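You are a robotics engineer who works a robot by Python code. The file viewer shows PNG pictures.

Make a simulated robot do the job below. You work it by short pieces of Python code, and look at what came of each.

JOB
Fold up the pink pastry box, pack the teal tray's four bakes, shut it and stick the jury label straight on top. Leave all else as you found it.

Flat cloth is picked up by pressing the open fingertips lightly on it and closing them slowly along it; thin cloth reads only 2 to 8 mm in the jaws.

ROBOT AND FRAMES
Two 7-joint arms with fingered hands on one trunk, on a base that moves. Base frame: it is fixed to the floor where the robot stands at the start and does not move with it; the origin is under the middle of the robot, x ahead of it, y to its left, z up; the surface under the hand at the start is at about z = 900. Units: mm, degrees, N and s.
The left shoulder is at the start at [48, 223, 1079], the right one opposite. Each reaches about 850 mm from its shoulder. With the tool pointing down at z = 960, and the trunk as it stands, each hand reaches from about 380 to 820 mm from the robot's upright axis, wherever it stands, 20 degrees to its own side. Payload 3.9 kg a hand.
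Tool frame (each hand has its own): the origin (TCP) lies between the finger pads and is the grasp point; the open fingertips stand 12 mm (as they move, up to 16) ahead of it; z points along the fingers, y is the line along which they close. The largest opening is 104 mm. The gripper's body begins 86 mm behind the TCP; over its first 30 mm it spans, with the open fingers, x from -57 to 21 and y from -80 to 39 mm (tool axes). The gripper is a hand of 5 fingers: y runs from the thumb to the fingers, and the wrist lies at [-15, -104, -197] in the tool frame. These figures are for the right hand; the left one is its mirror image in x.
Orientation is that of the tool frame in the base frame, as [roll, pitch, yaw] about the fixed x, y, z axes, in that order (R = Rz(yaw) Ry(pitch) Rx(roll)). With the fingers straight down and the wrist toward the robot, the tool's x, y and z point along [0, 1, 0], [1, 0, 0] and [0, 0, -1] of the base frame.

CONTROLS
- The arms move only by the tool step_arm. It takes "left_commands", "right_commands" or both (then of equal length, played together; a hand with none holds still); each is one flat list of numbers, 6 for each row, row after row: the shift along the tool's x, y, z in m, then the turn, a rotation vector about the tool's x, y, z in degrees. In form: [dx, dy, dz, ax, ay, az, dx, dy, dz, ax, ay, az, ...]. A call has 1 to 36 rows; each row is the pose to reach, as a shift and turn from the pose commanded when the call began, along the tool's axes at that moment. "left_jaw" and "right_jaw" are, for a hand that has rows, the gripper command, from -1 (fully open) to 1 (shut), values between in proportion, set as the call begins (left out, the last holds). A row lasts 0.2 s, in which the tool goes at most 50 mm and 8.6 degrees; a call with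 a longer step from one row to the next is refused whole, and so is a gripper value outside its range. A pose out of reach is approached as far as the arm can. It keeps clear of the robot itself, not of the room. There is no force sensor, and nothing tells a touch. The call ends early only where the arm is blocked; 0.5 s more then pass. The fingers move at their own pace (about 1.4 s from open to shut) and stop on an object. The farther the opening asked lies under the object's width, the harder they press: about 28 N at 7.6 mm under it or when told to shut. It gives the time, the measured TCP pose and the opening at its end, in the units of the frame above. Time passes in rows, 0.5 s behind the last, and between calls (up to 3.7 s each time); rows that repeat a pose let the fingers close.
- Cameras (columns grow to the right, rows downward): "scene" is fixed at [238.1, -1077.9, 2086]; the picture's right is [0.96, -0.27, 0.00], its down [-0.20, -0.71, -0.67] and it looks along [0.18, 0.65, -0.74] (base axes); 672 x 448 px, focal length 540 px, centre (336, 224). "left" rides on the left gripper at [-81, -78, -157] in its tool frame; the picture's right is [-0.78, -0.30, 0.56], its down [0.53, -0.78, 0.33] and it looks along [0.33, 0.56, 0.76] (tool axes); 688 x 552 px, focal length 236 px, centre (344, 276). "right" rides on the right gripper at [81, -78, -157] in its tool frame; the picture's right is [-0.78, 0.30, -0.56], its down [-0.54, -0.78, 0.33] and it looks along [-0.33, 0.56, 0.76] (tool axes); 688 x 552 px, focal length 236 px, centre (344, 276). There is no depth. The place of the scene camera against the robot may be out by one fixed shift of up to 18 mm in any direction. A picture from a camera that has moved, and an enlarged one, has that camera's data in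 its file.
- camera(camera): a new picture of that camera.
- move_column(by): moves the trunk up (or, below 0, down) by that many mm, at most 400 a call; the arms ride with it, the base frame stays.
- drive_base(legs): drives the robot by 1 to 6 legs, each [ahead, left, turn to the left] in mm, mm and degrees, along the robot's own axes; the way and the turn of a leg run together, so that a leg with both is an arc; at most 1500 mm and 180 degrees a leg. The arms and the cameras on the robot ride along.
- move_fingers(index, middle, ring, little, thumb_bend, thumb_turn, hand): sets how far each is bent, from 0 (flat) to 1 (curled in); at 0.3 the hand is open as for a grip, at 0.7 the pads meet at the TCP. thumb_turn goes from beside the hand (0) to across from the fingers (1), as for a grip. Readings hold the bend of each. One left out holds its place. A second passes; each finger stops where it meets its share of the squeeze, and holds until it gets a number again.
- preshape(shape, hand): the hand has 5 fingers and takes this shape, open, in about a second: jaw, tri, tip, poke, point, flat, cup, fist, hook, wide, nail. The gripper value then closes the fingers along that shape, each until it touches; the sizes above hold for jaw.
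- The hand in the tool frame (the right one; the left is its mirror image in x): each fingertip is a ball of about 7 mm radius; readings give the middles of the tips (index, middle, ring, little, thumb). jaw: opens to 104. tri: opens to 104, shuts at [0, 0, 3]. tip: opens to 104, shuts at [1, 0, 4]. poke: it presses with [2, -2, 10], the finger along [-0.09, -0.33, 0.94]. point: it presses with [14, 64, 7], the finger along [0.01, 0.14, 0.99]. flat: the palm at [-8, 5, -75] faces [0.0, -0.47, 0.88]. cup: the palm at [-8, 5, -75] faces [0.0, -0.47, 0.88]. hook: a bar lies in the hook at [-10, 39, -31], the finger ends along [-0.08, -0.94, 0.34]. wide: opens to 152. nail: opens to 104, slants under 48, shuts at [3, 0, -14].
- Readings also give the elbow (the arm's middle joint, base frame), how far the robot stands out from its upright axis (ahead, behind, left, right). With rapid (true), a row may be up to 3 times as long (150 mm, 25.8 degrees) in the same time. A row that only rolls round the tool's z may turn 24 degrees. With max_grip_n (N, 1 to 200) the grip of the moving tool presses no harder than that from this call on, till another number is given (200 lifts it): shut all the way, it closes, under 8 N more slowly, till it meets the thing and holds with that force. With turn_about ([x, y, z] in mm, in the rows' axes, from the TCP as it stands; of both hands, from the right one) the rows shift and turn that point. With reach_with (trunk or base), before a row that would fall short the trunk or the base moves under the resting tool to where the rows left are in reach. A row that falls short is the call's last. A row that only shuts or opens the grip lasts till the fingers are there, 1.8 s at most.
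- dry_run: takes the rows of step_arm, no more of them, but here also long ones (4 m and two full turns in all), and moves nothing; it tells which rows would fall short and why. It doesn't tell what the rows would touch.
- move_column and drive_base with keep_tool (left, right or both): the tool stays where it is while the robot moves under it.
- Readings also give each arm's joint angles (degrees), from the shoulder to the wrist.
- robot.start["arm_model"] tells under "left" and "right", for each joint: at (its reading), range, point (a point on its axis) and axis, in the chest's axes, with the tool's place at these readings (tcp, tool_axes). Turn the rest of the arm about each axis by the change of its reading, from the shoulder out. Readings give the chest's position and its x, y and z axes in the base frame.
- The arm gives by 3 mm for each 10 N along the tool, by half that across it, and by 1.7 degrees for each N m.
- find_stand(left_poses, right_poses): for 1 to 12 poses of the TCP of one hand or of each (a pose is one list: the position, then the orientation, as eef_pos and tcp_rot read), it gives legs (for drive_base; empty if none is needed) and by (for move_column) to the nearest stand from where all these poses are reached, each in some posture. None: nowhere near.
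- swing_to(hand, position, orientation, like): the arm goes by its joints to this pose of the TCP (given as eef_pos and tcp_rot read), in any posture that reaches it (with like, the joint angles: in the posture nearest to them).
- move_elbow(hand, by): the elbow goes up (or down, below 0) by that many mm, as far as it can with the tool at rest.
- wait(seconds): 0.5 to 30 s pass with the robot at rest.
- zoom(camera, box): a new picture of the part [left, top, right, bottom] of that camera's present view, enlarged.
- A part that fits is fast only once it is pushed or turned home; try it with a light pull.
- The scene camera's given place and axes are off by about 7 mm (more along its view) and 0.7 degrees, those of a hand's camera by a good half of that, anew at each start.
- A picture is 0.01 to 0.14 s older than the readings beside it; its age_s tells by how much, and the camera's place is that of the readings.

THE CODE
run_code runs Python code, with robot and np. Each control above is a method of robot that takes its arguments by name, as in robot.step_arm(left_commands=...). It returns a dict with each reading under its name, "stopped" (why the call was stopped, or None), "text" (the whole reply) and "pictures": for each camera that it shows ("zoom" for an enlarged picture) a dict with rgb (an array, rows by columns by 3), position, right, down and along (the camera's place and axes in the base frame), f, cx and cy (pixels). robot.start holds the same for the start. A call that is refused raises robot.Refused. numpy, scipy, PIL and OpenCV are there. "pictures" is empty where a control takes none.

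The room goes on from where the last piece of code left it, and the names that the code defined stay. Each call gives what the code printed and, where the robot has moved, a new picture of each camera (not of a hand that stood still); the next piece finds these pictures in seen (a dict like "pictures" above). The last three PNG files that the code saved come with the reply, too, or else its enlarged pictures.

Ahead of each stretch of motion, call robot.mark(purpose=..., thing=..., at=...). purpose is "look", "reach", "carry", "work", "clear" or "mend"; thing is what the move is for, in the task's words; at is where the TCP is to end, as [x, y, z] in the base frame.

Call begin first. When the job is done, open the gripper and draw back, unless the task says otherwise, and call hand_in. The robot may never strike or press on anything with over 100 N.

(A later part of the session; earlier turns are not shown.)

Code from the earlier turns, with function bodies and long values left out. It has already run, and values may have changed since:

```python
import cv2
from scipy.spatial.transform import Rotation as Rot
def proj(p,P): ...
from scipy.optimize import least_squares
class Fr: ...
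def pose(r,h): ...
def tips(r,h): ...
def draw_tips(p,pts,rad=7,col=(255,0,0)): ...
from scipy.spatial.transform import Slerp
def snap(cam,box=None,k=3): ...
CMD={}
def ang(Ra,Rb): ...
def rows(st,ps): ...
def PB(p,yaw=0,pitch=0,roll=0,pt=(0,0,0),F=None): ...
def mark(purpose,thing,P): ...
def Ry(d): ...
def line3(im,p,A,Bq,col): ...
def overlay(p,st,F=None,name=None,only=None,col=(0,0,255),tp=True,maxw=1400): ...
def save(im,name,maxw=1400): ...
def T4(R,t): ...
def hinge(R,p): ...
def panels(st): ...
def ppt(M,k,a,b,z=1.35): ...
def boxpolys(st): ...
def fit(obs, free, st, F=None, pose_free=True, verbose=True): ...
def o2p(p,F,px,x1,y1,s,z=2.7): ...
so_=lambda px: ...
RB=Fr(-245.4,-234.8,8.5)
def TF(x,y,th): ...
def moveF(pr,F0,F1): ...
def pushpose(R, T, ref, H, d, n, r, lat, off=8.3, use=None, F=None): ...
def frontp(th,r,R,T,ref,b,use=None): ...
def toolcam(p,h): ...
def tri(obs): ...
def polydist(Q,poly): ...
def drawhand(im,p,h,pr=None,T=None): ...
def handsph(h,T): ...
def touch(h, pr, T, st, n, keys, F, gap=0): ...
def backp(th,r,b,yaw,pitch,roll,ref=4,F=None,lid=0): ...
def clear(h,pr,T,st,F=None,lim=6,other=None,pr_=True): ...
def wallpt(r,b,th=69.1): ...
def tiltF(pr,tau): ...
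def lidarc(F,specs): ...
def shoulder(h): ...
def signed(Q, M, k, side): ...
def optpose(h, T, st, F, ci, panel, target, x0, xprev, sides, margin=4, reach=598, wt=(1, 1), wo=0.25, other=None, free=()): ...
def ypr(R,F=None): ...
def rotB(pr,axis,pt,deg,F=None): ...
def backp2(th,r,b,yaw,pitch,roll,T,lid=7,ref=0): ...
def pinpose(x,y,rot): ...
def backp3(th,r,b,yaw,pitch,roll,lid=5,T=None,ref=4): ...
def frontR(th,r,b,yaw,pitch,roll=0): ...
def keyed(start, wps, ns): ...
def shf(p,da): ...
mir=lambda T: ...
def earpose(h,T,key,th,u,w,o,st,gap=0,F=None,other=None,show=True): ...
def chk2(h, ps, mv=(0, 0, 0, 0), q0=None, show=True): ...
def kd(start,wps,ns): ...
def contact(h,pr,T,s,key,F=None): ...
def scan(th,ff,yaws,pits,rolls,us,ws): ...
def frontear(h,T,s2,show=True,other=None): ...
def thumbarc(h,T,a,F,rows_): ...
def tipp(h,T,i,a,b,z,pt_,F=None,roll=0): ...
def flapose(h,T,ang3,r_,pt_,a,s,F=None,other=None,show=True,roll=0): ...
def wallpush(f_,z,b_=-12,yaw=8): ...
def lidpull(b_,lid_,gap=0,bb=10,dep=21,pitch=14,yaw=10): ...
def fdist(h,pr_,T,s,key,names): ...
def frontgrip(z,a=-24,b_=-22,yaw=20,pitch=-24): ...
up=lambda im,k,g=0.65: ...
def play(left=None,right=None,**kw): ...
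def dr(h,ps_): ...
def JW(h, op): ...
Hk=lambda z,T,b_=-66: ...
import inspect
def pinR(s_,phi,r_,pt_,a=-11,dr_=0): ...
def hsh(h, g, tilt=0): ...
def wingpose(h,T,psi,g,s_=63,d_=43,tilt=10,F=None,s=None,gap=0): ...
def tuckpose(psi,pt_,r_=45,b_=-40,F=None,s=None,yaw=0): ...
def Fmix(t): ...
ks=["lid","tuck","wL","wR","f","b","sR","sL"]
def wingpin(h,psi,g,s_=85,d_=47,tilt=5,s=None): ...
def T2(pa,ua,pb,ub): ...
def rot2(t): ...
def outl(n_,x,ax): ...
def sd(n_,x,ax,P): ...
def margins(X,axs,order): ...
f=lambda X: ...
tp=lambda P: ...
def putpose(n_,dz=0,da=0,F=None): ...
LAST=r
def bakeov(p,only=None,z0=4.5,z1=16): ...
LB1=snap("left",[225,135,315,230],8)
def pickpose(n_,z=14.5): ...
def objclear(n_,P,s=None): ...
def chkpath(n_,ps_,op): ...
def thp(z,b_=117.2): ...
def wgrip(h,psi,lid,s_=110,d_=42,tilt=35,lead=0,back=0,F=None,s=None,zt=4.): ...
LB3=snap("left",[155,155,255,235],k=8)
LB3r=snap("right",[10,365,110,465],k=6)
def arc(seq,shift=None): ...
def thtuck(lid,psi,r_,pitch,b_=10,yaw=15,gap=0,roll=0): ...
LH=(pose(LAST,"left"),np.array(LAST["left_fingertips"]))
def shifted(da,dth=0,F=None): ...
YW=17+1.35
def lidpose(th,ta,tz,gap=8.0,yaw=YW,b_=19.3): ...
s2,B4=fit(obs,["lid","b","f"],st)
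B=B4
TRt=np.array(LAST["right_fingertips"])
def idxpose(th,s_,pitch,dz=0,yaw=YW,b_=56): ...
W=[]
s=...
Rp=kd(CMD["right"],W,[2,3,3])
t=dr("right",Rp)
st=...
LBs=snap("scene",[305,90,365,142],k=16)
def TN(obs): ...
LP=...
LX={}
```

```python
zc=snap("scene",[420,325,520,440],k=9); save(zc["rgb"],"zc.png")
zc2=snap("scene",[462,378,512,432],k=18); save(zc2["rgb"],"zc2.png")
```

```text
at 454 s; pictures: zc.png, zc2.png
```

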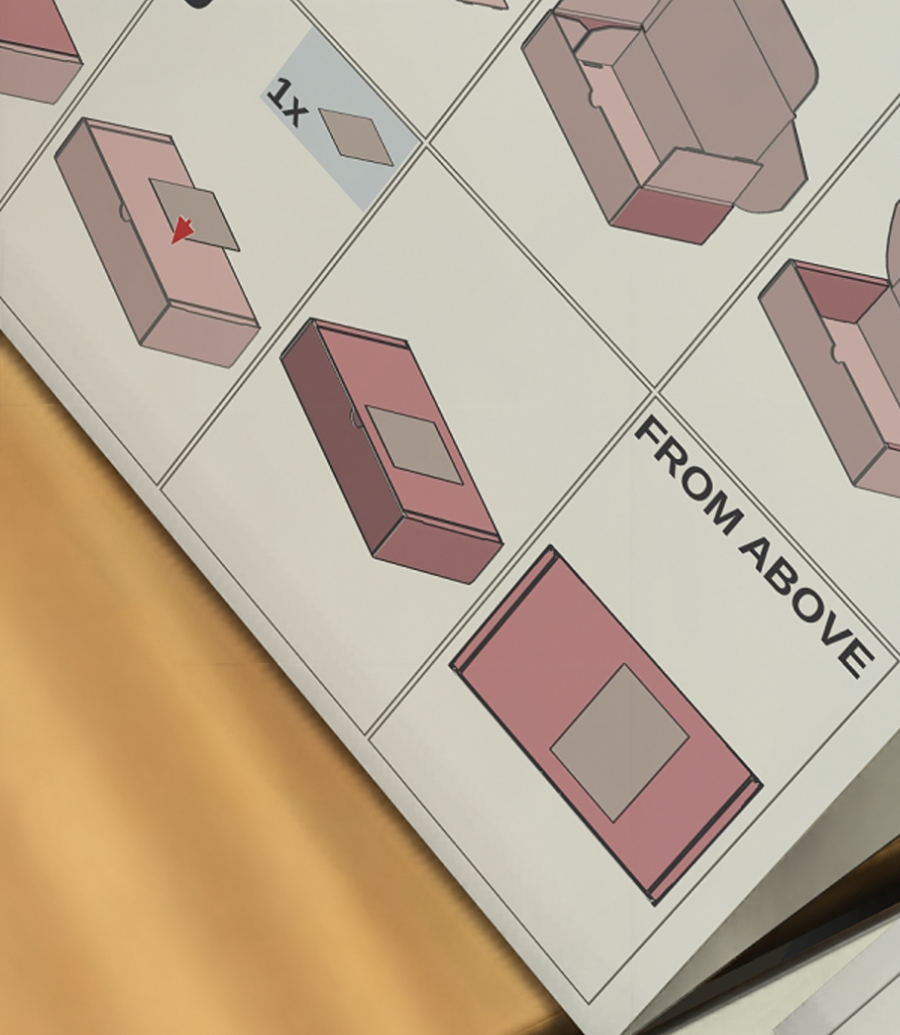

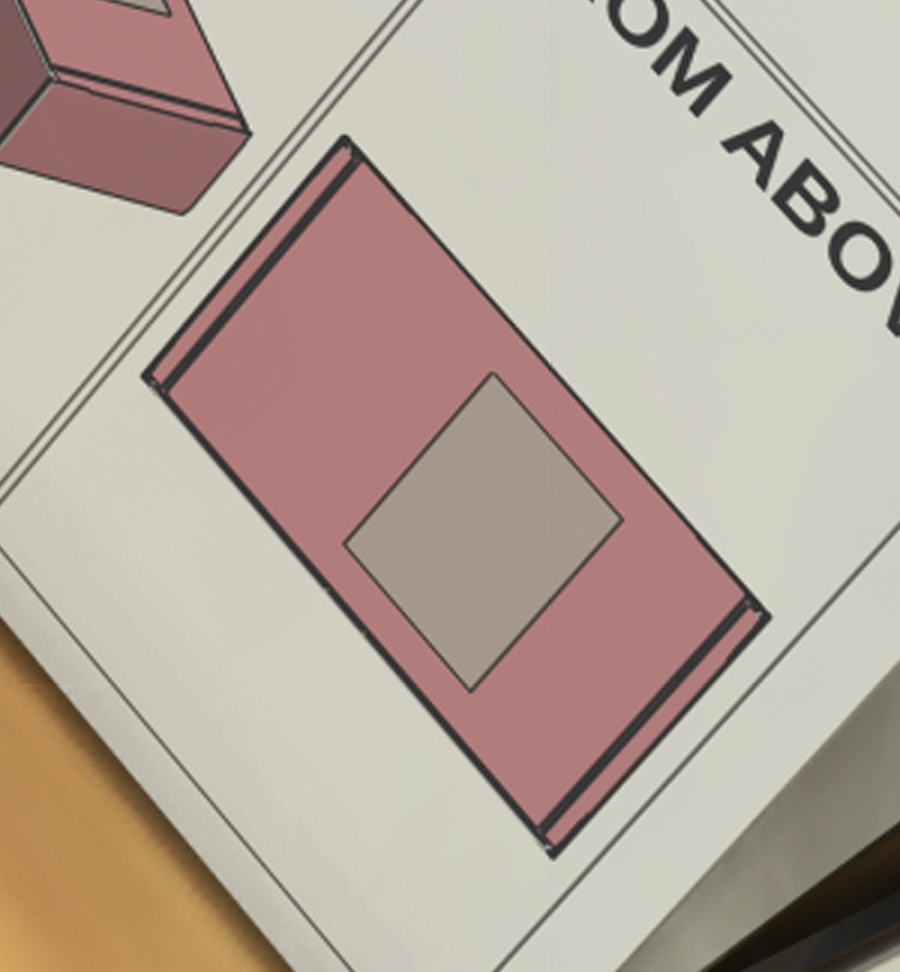

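```python
H=cv2.getPerspectiveTransform(np.float32([(345,136),(770,617),(553,858),(142,376)]),np.float32([(80.4,124.9),(80.4,-124.9),(-80.4,-124.9),(-80.4,124.9)]))
q=cv2.perspectiveTransform(np.float32([[(493,373),(622,520),(471,691),(344,544)]]),H)[0]; print(q.round(1),q.mean(0).round(1))
o=RB.w([904.3,508.2,0]); LF=Fr(o[0],o[1],8.5)   # near edge centre of the label
print(LF.l(LX["peelL"]),LF.l(LX["botNR"]))
def dclear(pr,T,h="left"):
    N,C,r_=handsph(h,T); q=LF.l(C@pr[1].T+pr[0]); o=[]
    for nm,lo,hi in (("disp",[33,-60,0],[145,60,74]),("peel",[24,-50,71],[34,50,74.3]),("label",[0,-38,74.3],[115,38,74.6])):
        d=np.linalg.norm(np.maximum(0,np.maximum(np.array(lo)-q,q-np.array(hi))),axis=1)-r_; i=d.argmin(); o.append("%s/%s %.0f"%(N[i],nm,d[i]))
    print("  ".join(o),end=" |")
JS=np.array([[-5.8,6,4.5],[11.4,6,3.8],[27.2,6,0.2],[43,8,-11.5],[-0.8,-9.5,3.4]])
for pt_ in (55,60,64):
  for yaw in (0,10):
    P=PB([11,0,74.5],yaw,pt_,0,pt=(3,-1.5,3.7),F=LF); print(pt_,yaw,LF.l(P[0]).round(),end=" "); dclear(P,JS); clear("left",P,JS,st,lim=45); print(LF.l(P[0]+JS@P[1].T).round(1).tolist())
    print([chk2("left",[P],mv,show=False,q0=[60,20,-40,30,-20,0,0]) for mv in [(0,0,0,0),(0,0,0,-80),(60,0,0,0),(60,60,0,0)]])
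```

```text
[[ 57.3  17.8]
 [ 57.2 -58. ]
 [-56.9 -58.1]
 [-57.3  18. ]] [  0.1 -20.1]
[24.  49.8 74.3] [ 34.2 -58.3   1.2]
55 0 [ 9. -3. 78.] index3/disp 11  index3/peel 3  thumb3/label -3 |   wrist/tray 30
[[16.0, -8.8, 80.2], [15.4, 8.4, 80.6], [12.4, 24.2, 82.7], [4.0, 40.0, 91.0], [6.2, -3.8, 68.1]]
[[36], [47], [57], [48]]
55 10 [ 9. -3. 78.] index3/disp 10  index3/peel 2  thumb3/label -3 |   wrist/tray 30
[[17.4, -7.8, 80.2], [13.9, 9.0, 80.6], [8.2, 24.1, 82.7], [-2.8, 38.2, 91.0], [6.9, -4.6, 68.1]]
[[37], [44], [42], [36]]
60 0 [ 9. -3. 78.] index3/disp 12  index3/peel 4  thumb3/label -2 |   wrist/tray 10; wrist/table 30
[[15.4, -8.8, 80.6], [14.8, 8.4, 80.9], [11.7, 24.2, 82.7], [2.6, 40.0, 90.3], [6.7, -3.8, 67.7]]
[[32], [46], [53], [44]]
60 10 [ 9. -3. 78.] index3/disp 10  index3/peel 2  thumb3/label -2 |   wrist/tray 10; wrist/table 30
[[16.9, -7.9, 80.6], [13.3, 8.9, 80.9], [7.5, 24.0, 82.7], [-4.2, 37.9, 90.3], [7.5, -4.5, 67.7]]
[[36], [39], [38], [30]]
64 0 [ 8. -3. 77.] index3/disp 12  index3/peel 4  thumb3/label -2 |   wrist/tray -6; wrist/table 14
[[15.0, -8.8, 80.9], [14.4, 8.4, 81.2], [11.1, 24.2, 82.8], [1.5, 40.0, 89.7], [7.2, -3.8, 67.4]]
[[28], [44], [50], [41]]
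64 10 [ 9. -3. 77.] index3/disp 11  index3/peel 3  thumb3/label -2 |   wrist/tray -6; wrist/table 14
[[16.5, -8.0, 80.9], [12.9, 8.9, 81.2], [6.9, 23.9, 82.8], [-5.3, 37.7, 89.7], [7.9, -4.4, 67.4]]
[[34], [37], [36], [26]]
at 454 s; pictures: none, as the robot has not moved
```

```python
PG=PB([14.5,0,74.5],3,57,0,pt=(3,-1.5,3.7),F=LF); PP=(PG[0]+LF.R@np.array([-48,0,4.]),PG[1])
c=CMD["left"]; sl=Slerp([0,1],Rot.from_matrix([c[1],PP[1]])); print(ang(c[1],PP[1]),RB.l(c[0]),RB.l(PP[0]))
W=[(c[0]+B.R@np.array([10,6,52.]),c[1]),(RB.w([745,230,160]),sl(0.36).as_matrix()),(RB.w([815,430,120]),sl(0.85).as_matrix()),PP]
Lp=kd(c,W,[2,5,6,4]); print(len(Lp))
cr=CMD["right"]; TRs=JW("right",8)
PW=PB([15,-125,150],50,8); Rp=kd(cr,[(cr[0]+[0,0,28],cr[1]),PW],[3,8]); Rp=Rp+[Rp[-1]]*(len(Lp)-len(Rp))
T32=JW("left",34)
for i,(a,b) in enumerate(zip(Lp,Rp)):
    o=clear("left",a,T32,st,lim=18,other=(b,TRt),pr_=False); o2=clear("right",b,TRt,st,lim=14,pr_=False); print(i,RB.l(a[0]).round(),o[:3],o2[:2])
dclear(PP,T32); dclear(PG,T32)
print(); print(robot.dry_run(left_commands=rows(c,Lp+[PG]),right_commands=rows(cr,Rp+Rp[-1:]))["text"][:200]); chk2("left",Lp[::3]+[PP,PG])
```

```text
112.60336068549547 [672.  92.  55.] [868.7 505.1  81.8]
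18
0 [677.  93.  85.] [(6.7, 'thumb3', 'b-'), (6.7, 'thumb3', 'lid-')] [(6.1, 'index3', 'lid-')]
1 [683.  95. 107.] [] []
2 [692. 107. 123.] [] []
3 [705. 132. 137.] [] []
4 [719. 164. 149.] [] []
5 [733. 199. 157.] [] []
6 [745. 230. 160.] [] []
7 [756. 259. 159.] [] []
8 [766. 289. 155.] [] []
9 [775. 319. 150.] [] []
10 [785. 350. 143.] [] []
11 [794. 379. 135.] [] []
12 [804. 406. 128.] [] []
13 [815. 430. 120.] [] []
14 [827. 452. 112.] [] []
15 [840. 471. 103.] [] []
16 [854. 489.  93.] [] []
17 [869. 505.  82.] [(25.8, 'wrist', 'tray')] []
index3/disp 51  index3/peel 43  index3/label 24 |index3/disp 15  index3/peel 14  thumb3/label 10 |
every row is in reach
left fingertips at the last pose, as now bent (base frame): [[606.0, 399.0, 997.0], [602.0, 415.0, 996.0], [597.0, 431.0, 999.0], [584.0, 444.0, 1007.0], [577.0, 399.0, 956.0]]
r
 ok 25 [ 86   5 -76  27 -58  81 104] elbow [-186.  240.  256.] wrist [113. 191. 257.]
 ok 45 [ 90  22 -82  51 -52  62 117] elbow [-215.  332.  276.] wrist [ 74. 244. 298.]
 ok 47 [ 93  41 -91  71 -49  36 125] elbow [-282.  422.  290.] wrist [  8. 335. 293.]
 ok 36 [ 101   52 -111   81  -21    6  107] elbow [-333.  460.  310.] wrist [-47. 385. 245.]
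 ok 61 [ 67  57 -72  83  -7 -12  78] elbow [-371.  473.  210.] wrist [-75. 411. 184.]
 ok 68 [ 46  45 -38  73 -21 -14  74] elbow [-366.  431.  122.] wrist [-63. 431. 134.]
 ok 54 [ 43  31 -17  60 -34  -8  68] elbow [-335.  376.   82.] wrist [-40. 444. 102.]
 ok 34 [ 55  20  -3  36 -42   6  56] elbow [-270.  333.  114.] wrist [  6. 456.  98.]
at 454 s; pictures: scene
```

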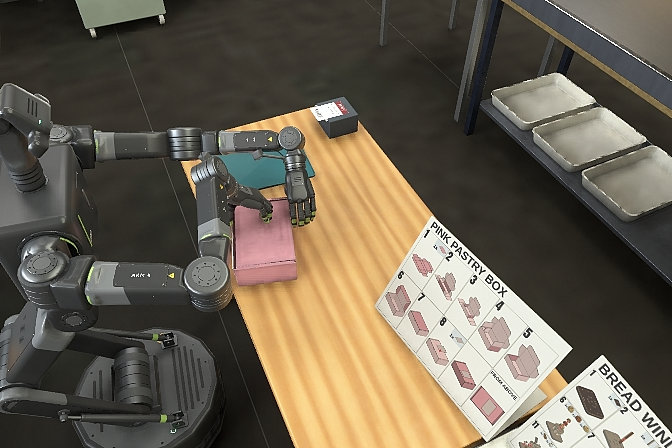

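```python
mark("clear","the shut box",Rp[2][0])
r=play(left=Lp[:3],right=Rp[:3])
z=snap("scene",[222,190,312,295],k=10); zR=snap("right",[195,190,475,500],k=3); pL=snap("left")
save(z["rgb"],"z.png"); overlay(zR,st,name="r.png",only=ks); overlay(pL,st,name="l.png",only=ks)
```

```text
t 455.6 stopped None
left B: [107.7  68.6 124.9] err [-0.7  1.2  2.1] rot err [-0.2  0.1  0.3] w 36.2 bend [0.56, 0.57, 0.57, 0.56, 0.55, 1.0] q [ 80   9 -47  41 -84  82 117]
right B: [-42.2  36.2 117.3] err [2.6 0.1 0.1] rot err [ 0.   0.2 -0.2] w 80.2 bend [0.39, 0.39, 0.39, 0.42, 0.39, 0.98] q [ 90  19 -79 103  64 -92  71]
at 456 s; pictures: scene, right, left, z.png, r.png, l.png
```

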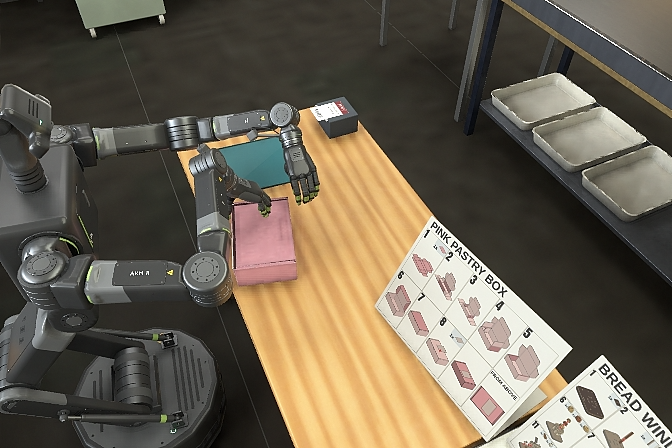

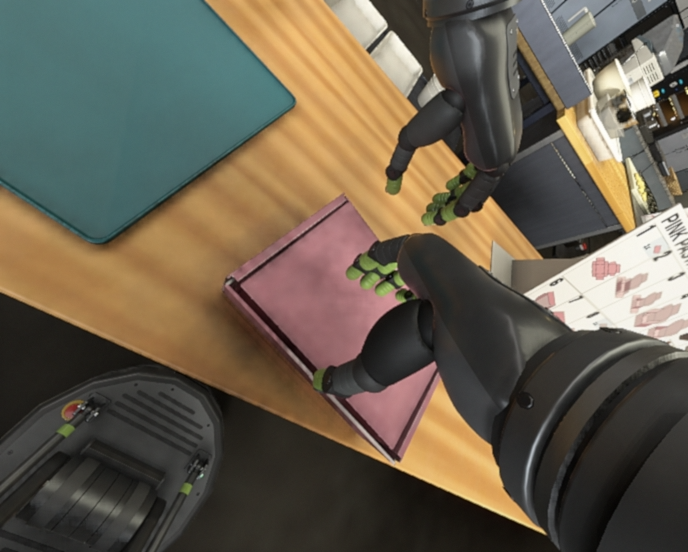

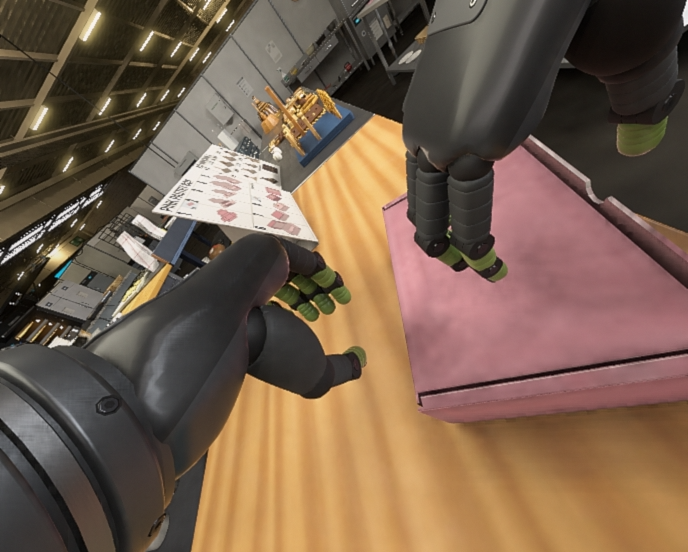

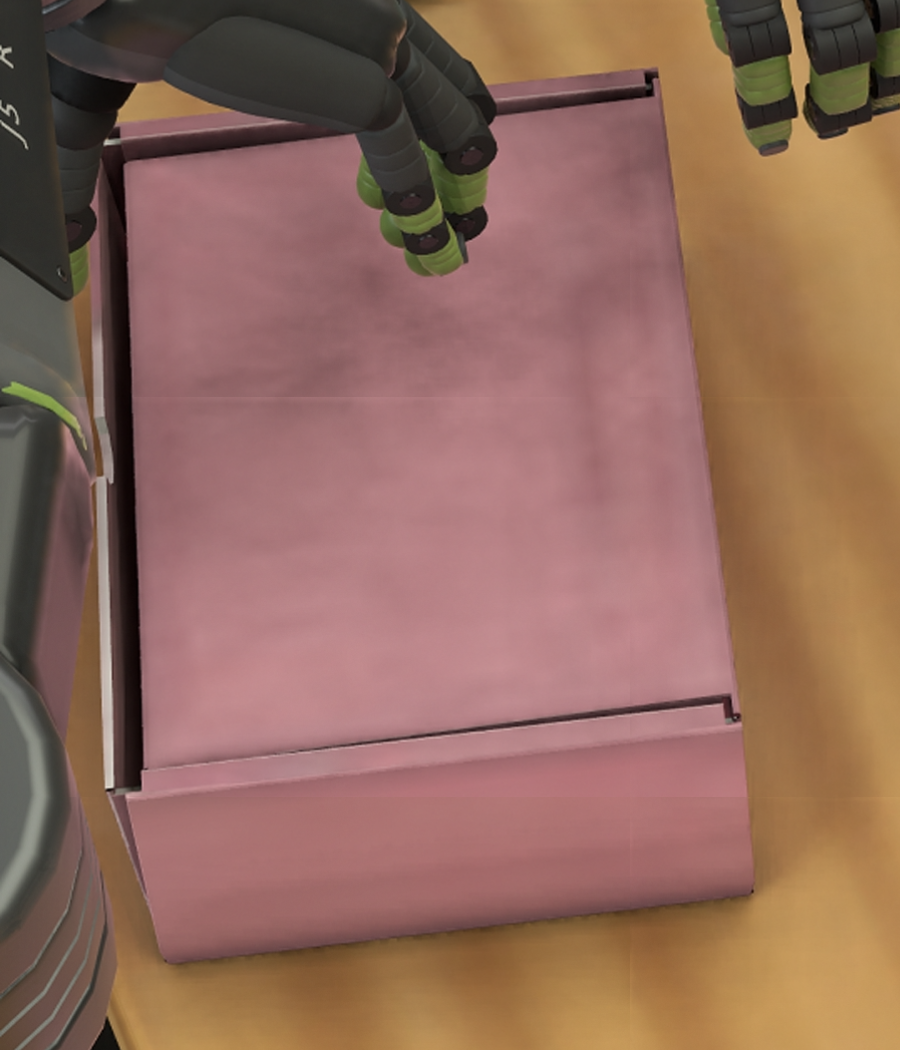

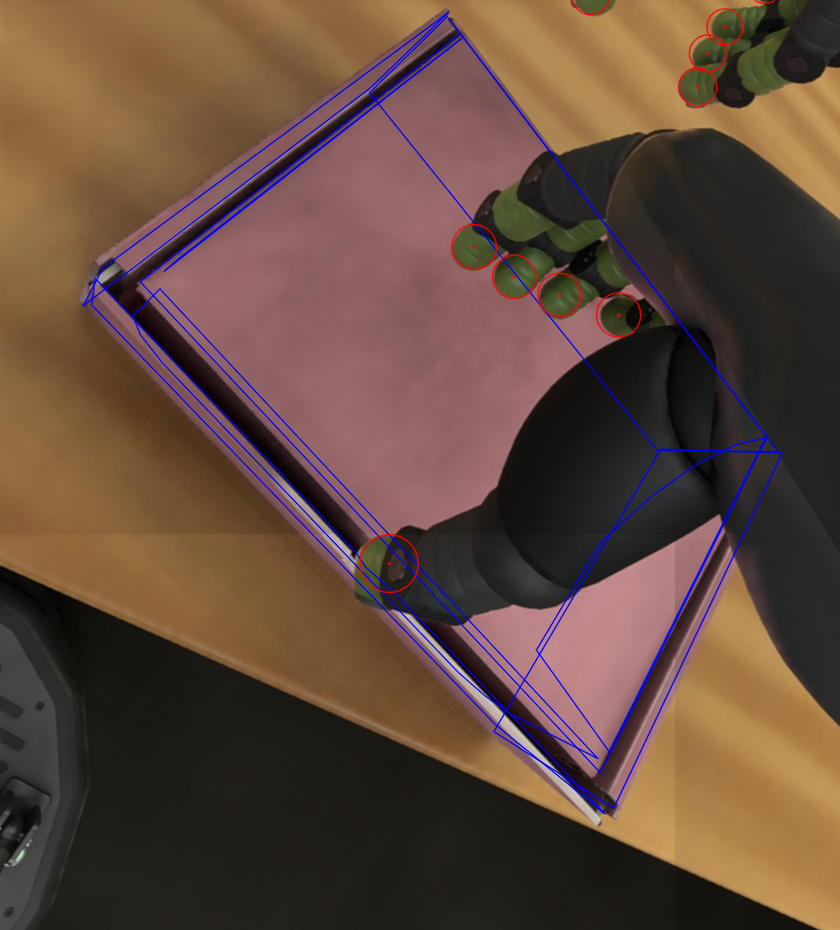

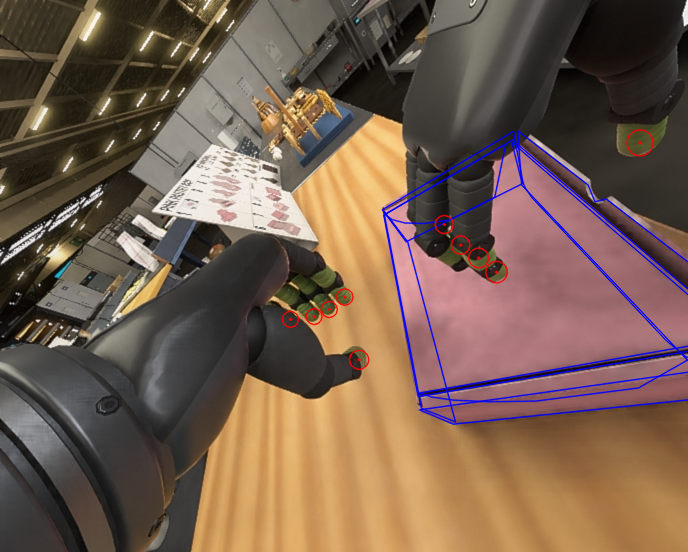

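```python
mark("reach","the jury label",PP[0])
r=play(left=Lp[3:],right=Rp[3:],right_jaw=0.85)
def labov(p,name,C=None,tp=True):
    im=p["rgb"].copy(); C=LF.w([[0,38,74.5],[0,-38,74.5],[114.3,-38,74.5],[114.3,38,74.5]]) if C is None else C
    for i in range(4): line3(im,p,C[i],C[(i+1)%4],(0,0,255))
    if tp: im=draw_tips(dict(p,rgb=im),tips(LAST,"left"))[0]
    save(im,name)
zL=snap("left",[250,220,500,420],k=4); labov(zL,"l.png"); z=snap("scene",[255,85,365,155],k=9); labov(z,"z.png")
print(LF.l(pose(r,"left")[0]),RB.l(r["left_elbow"]))
```

```text
t 459.3 stopped None
left B: [176.4 499.8  82.3] err [0.4 1.9 0.5] rot err [ 0.   0.  -0.1] w 36.2 bend [0.56, 0.57, 0.57, 0.56, 0.55, 1.0] q [  42   18    7   60 -134   10  144]
right B: [  16.8 -126.1  150.6] err [ 1.8 -1.1  0.6] rot err [ 0.3  0.  -0.1] w 10.3 bend [0.68, 0.67, 0.67, 0.67, 0.66, 1.0] q [ 82  56 -68 112  79 -60  14]
[-34.7  -1.4  82.3] [350.8 457.2  58.7]
at 459 s; pictures: scene, right, left, l.png, z.png
```

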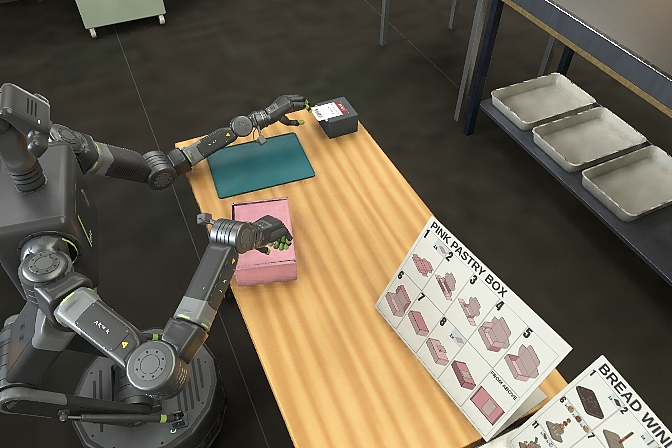

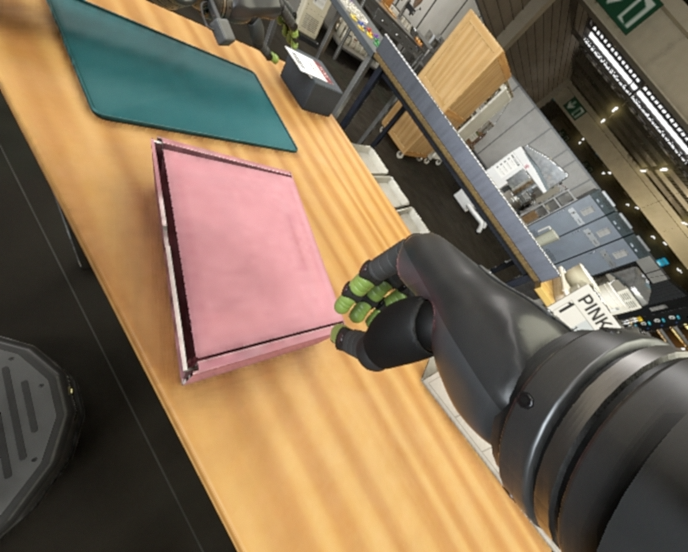

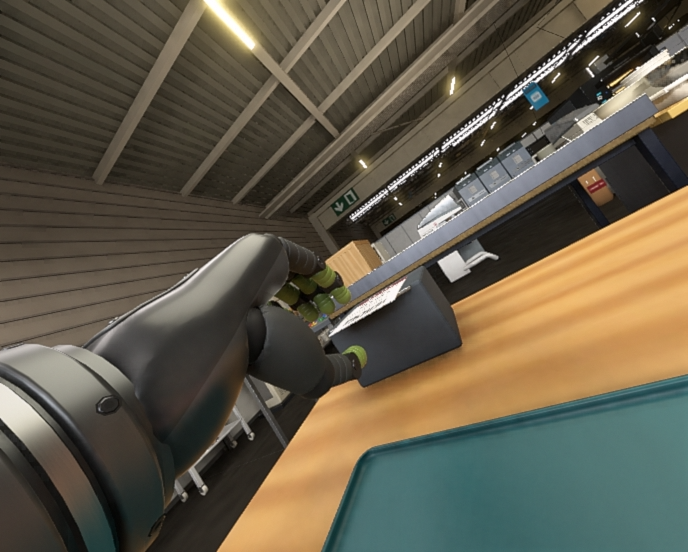

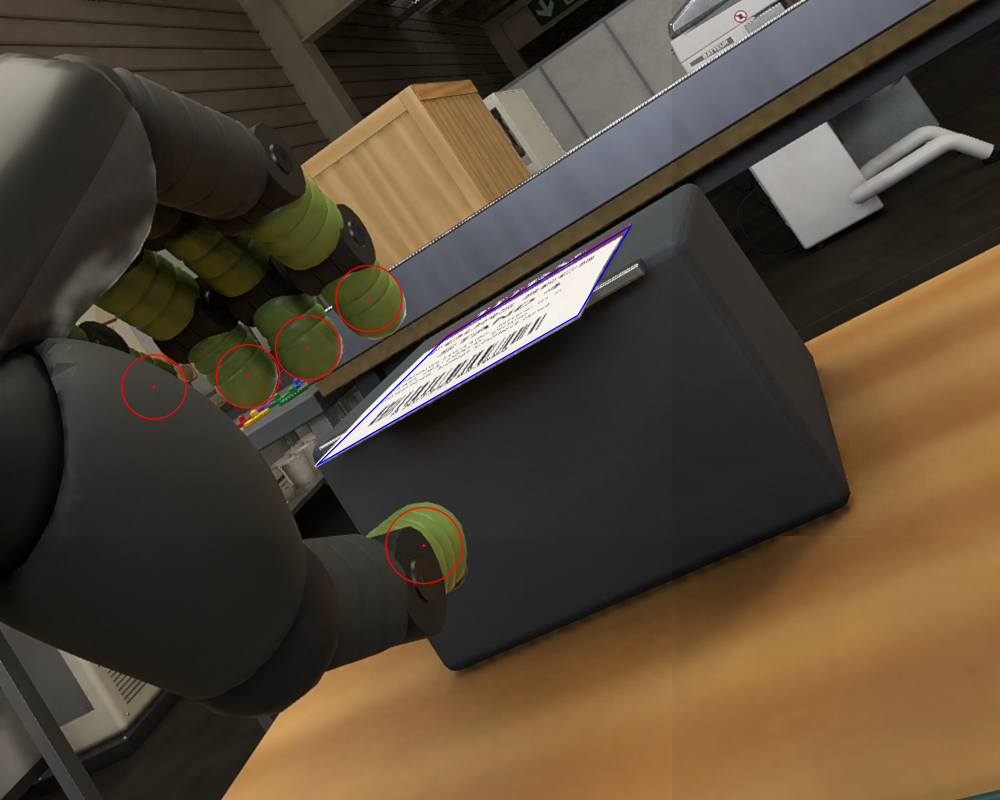

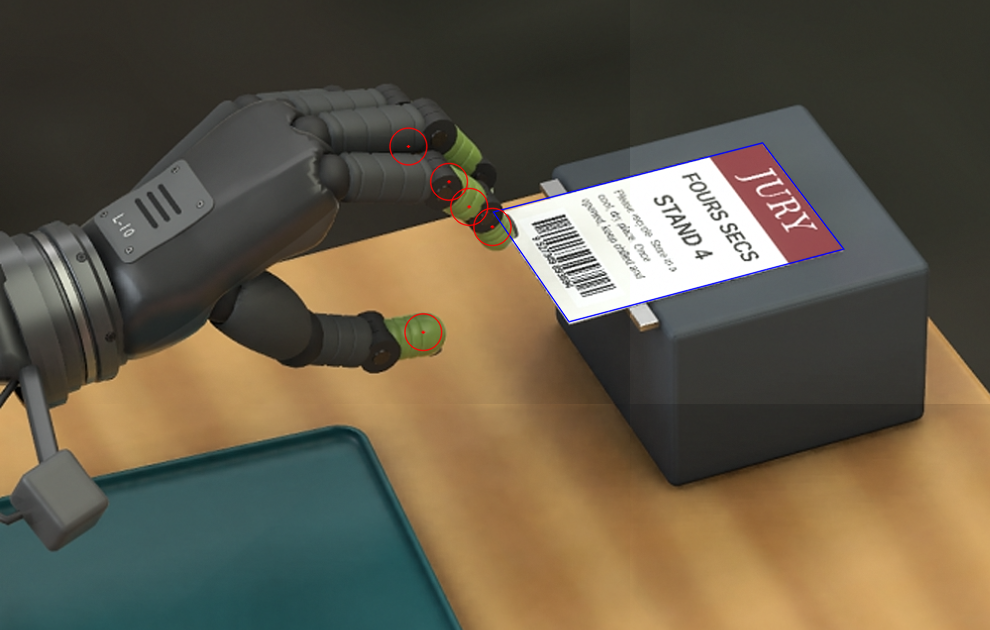

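```python
PGc=(PG[0]-LF.R@np.array([0.8,1.5,0.5]),PG[1])
Lp=kd(CMD["left"],[PGc],[4]); print(dr("left",Lp))
mark("reach","the jury label",PGc[0])
r=play(left=Lp,left_jaw=0.55)
if not r["stopped"]:
    r=play(left=[PGc]*3,left_jaw=1,max_grip_n=6)
zL=snap("left",[270,230,500,410],k=4); labov(zL,"l.png"); z=snap("scene",[285,85,365,145],k=12); save(z["rgb"],"z.png")
print(LF.l(pose(r,"left")[0]),RB.l(r["left_elbow"]),LF.l(tips(r,"left")).round(1))
```

```text
every row is in reach
t 461.2 stopped None
left B: [224.9 509.8  76.9] err [ 2.9  1.2 -0.4] rot err [-0.3  0.1 -0. ] w 24.6 bend [0.61, 0.61, 0.61, 0.6, 0.6, 1.0] q [  58   28  -32   36 -115   -8  158]
right B: [  17.1 -125.9  150.5] err [ 2.1 -0.9  0.5] rot err [ 0.2  0.1 -0.1] w 10.3 bend [0.68, 0.67, 0.67, 0.67, 0.66, 1.0] q [ 82  56 -68 112  79 -60  14]
t 463.1 stopped None
left B: [225.1 509.3  81.1] err [3.2 0.7 3.8] rot err [ 0.1 -0.4 -0. ] w 2.5 bend [0.7, 0.7, 0.71, 0.72, 0.68, 1.0] q [  58   28  -32   36 -116   -9  158]
right B: [  17.2 -126.2  150.3] err [ 2.2 -1.2  0.3] rot err [ 0.2  0.1 -0.1] w 10.3 bend [0.68, 0.67, 0.67, 0.67, 0.66, 1.0] q [ 82  56 -68 111  79 -60  14]
[14.8 -4.7 81.1] [391.9 495.7 137.3] [[21.4 -9.8 83.6]
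 [20.8  6.3 84.3]
 [15.3 22.5 83.1]
 [ 4.3 36.8 89.1]
 [10.9 -4.7 73.1]]
at 463 s; pictures: scene, left, l.png, z.png
```

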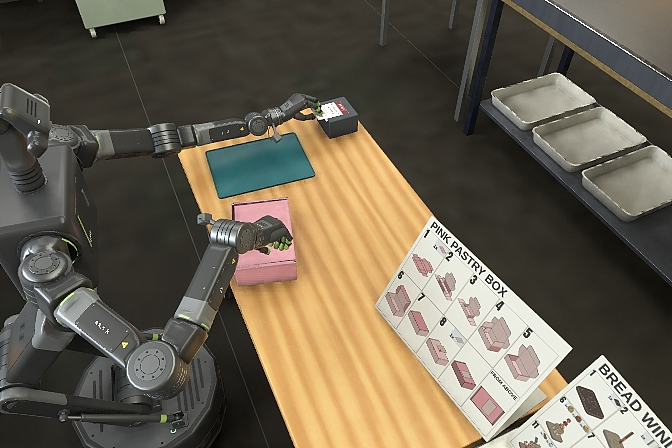

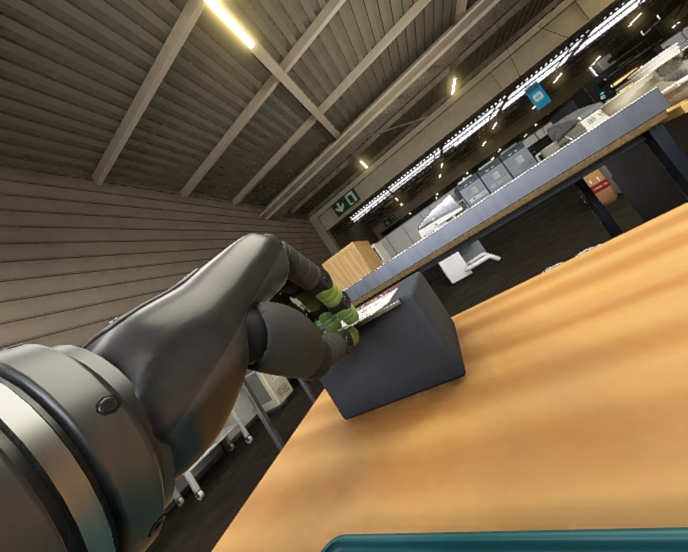

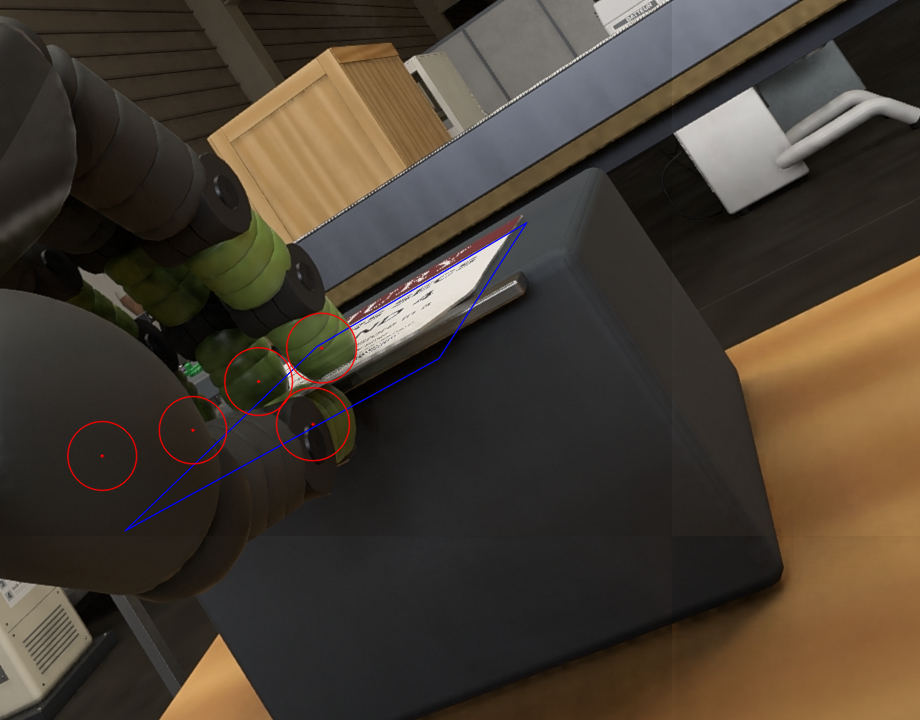

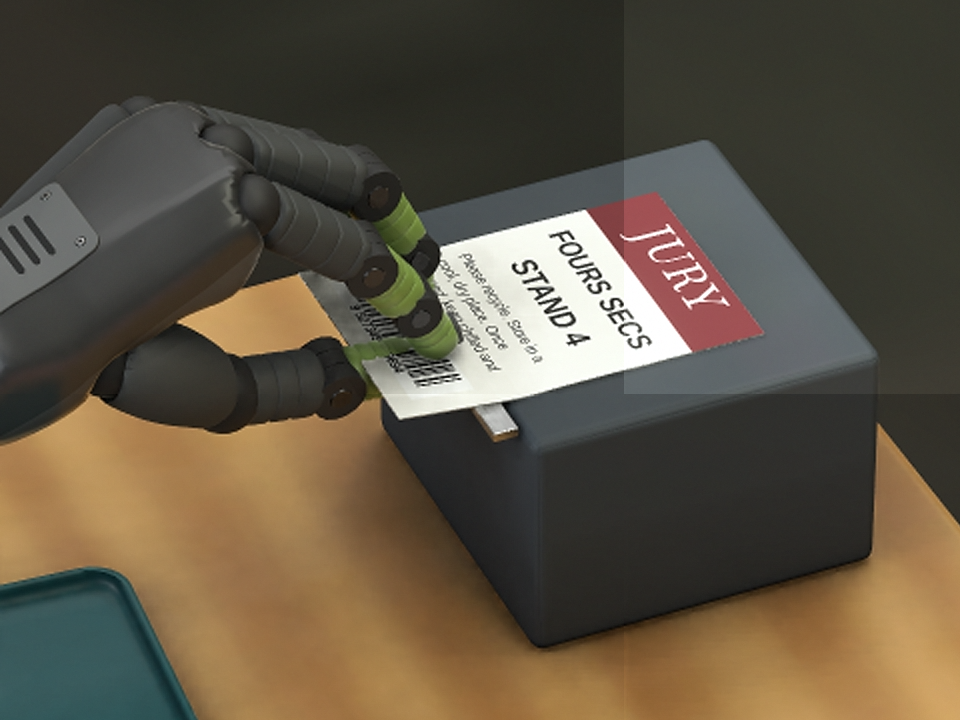

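```python
c=CMD["left"]; Lp=kd(c,[(c[0]+LF.R@np.array([-8,0,18.]),c[1])],[4]); print(dr("left",Lp))
mark("carry","the jury label",Lp[-1][0])
r=play(left=Lp)
zL=snap("left",[270,250,500,430],k=4); save(up(zL["rgb"],1,0.8),"l.png"); z=snap("scene",[285,80,365,140],k=12); labov(z,"z.png",tp=False); zR=snap("right",[230,0,360,125],k=7); save(up(zR["rgb"],1,0.8),"r.png")
print(LF.l(pose(r,"left")[0]),RB.l(r["left_elbow"]),LF.l(tips(r,"left")).round(1))
```

```text
every row is in reach
t 464.3 stopped None
left B: [217.  507.   95.1] err [ 2.8  0.5 -0.2] rot err [-0.2  0.   0.1] w 0.0 bend [0.7, 0.71, 0.72, 0.72, 0.69, 1.0] q [  53   23   -9   44 -118    2  140]
right B: [  17.1 -125.9  150.4] err [ 2.1 -0.9  0.4] rot err [ 0.2  0.1 -0.1] w 10.3 bend [0.68, 0.67, 0.67, 0.67, 0.66, 1.0] q [ 82  56 -68 112  79 -60  14]
[ 6.4 -4.9 95.1] [385.2 476.8 106.4] [[ 11.4  -9.8  96.2]
 [ 11.1   6.1  95.9]
 [  6.   22.8  96. ]
 [ -4.1  36.6 103.1]
 [  4.2  -4.9  86.8]]
at 464 s; pictures: scene, left, l.png, z.png, r.png
```

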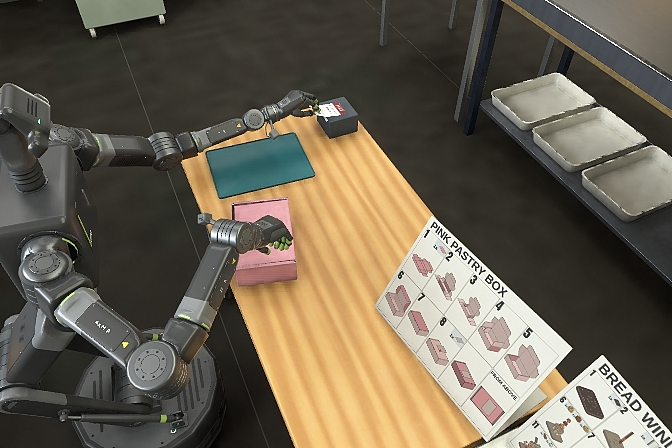

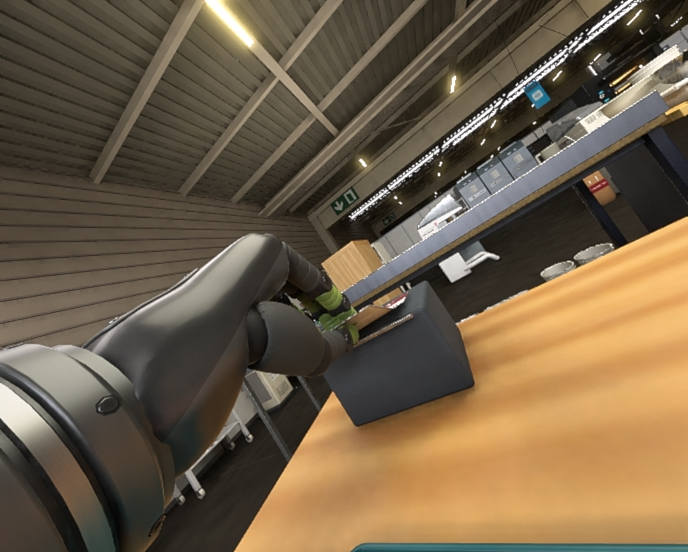

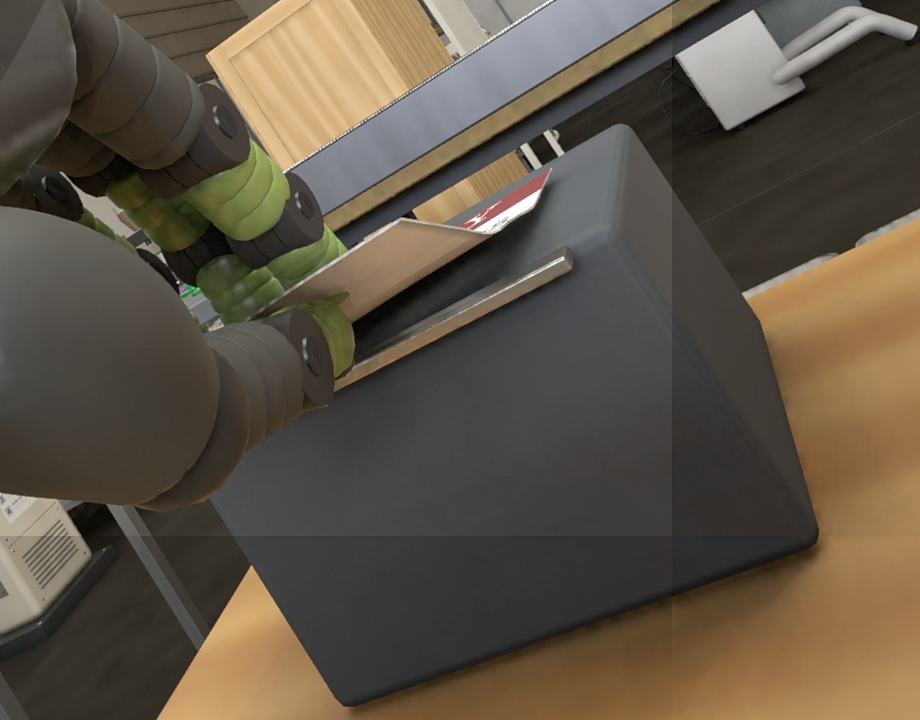

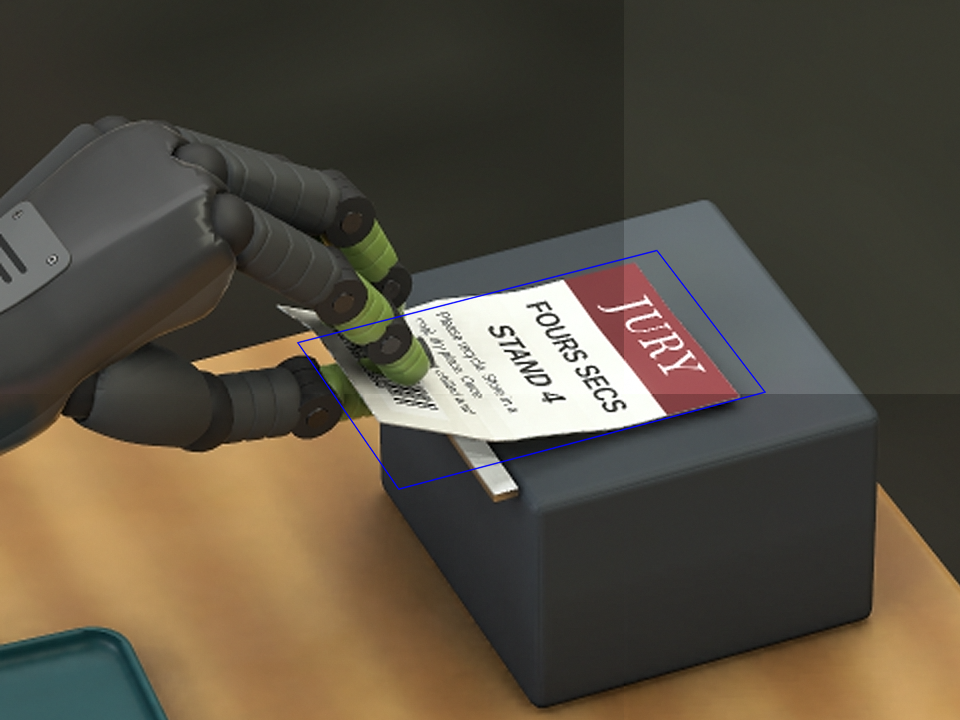

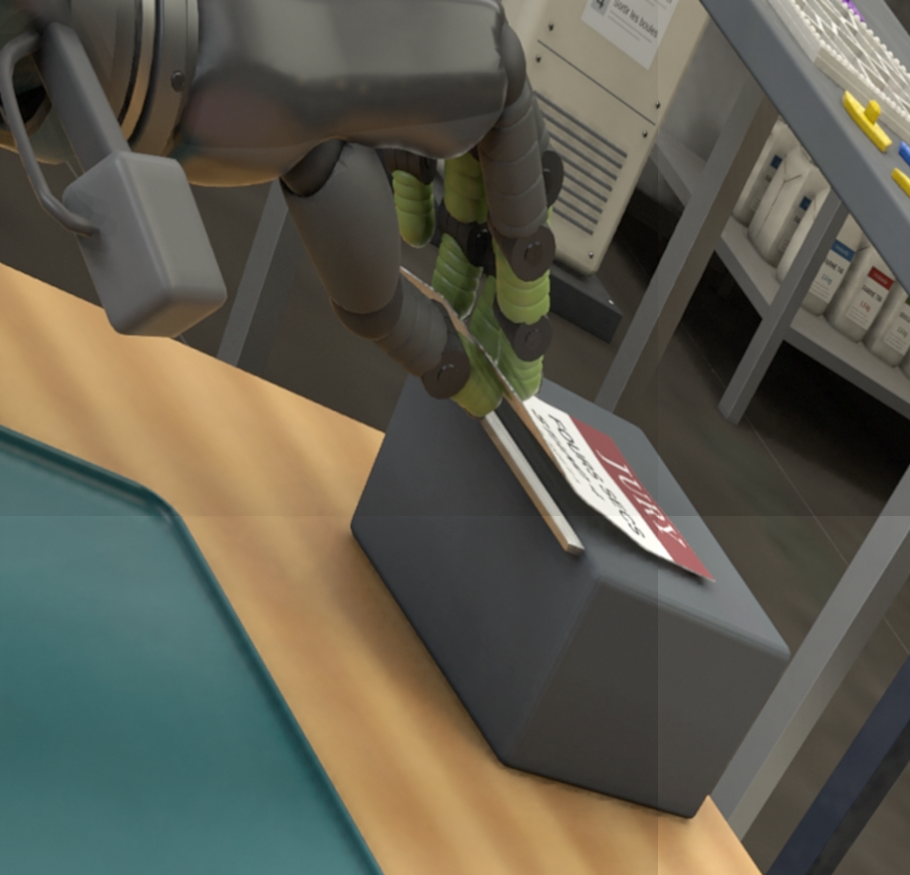

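```python
TLp=np.array(LAST["left_fingertips"]); RH=(pose(LAST,"right"),np.array(LAST["right_fingertips"]))
c=CMD["left"]; PH=PB([-42,-20,205],3,57,0,pt=(3,-1.5,3.7)); sl=Slerp([0,1],Rot.from_matrix([c[1],PH[1]]))
W=[(c[0]+LF.R@np.array([-22,0,55.]),c[1]),(RB.w([810,440,205]),sl(0.2).as_matrix()),(RB.w([630,200,220]),sl(0.75).as_matrix()),PH]
Lp=kd(c,W,[4,4,8,6]); print(len(Lp))
for i,a in enumerate(Lp):
    o=clear("left",a,TLp,st,lim=35,other=RH,pr_=False)
    if o: print(i,RB.l(a[0]).round(),o[:3])
t=dr("left",Lp); print(t); m=chk2("left",Lp[::3]+[PH])
if t.startswith("every") and min(m)>0 and not clear("left",PH,TLp,st,lim=5,other=RH):
    mark("carry","the jury label",PH[0])
    r=play(left=Lp)
    zL=snap("left",[250,230,560,500],k=3); save(up(zL["rgb"],1,0.8),"l.png"); z=snap("scene",[195,170,315,295],k=8); save(z["rgb"],"z.png"); zR=snap("right",[60,60,360,400],k=3); save(up(zR["rgb"],1,0.8),"r.png")
    print(RB.l(r["left_elbow"]),B.l(tips(r,"left")).round(1))
```

```text
22
left hand would fall short: row 10, 11, 12, 13, 14, 15, 16, 17, 18, 19, 20, 21, 22 (row 10: the arm would meet the robot's body; short by 10.0 mm and 0.0 degrees; another
 ok 33 [  54   10   24   47 -120   16  108] elbow [-258.  289.  101.] wrist [ -4. 452. 129.]
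 ok 21 [  56    2   40   60 -143   29  115] elbow [-241.  246.  106.] wrist [-23. 447. 170.]
 ok 7 [  53   -8   40   83 -157   42  128] elbow [-244.  189.   91.] wrist [-67. 400. 217.]
 X  0 [  44  -17   32  103 -164   49  138] elbow [-275.  134.   60.] wrist [-113.  325.  231.]
 X  0 [  32  -23   17  119 -164   52  147] elbow [-324.   88.   30.] wrist [-162.  237.  238.]
 X  0 [  18  -23   -3  130 -164   53  155] elbow [-388.   72.   -0.] wrist [-211.  156.  230.]
 X  0 [  -1  -23  -20  135 -164   50  151] elbow [-485.   52.  -16.] wrist [-267.   90.  190.]
 X  0 [ -39  -23  -42  138 -164   35  120] elbow [-672.   17.   51.] wrist [-380.   10.  133.]
 X  0 [ -39  -23  -42  138 -164   35  120] elbow [-672.   17.   51.] wrist [-380.   10.  133.]
at 464 s; pictures: scene
```

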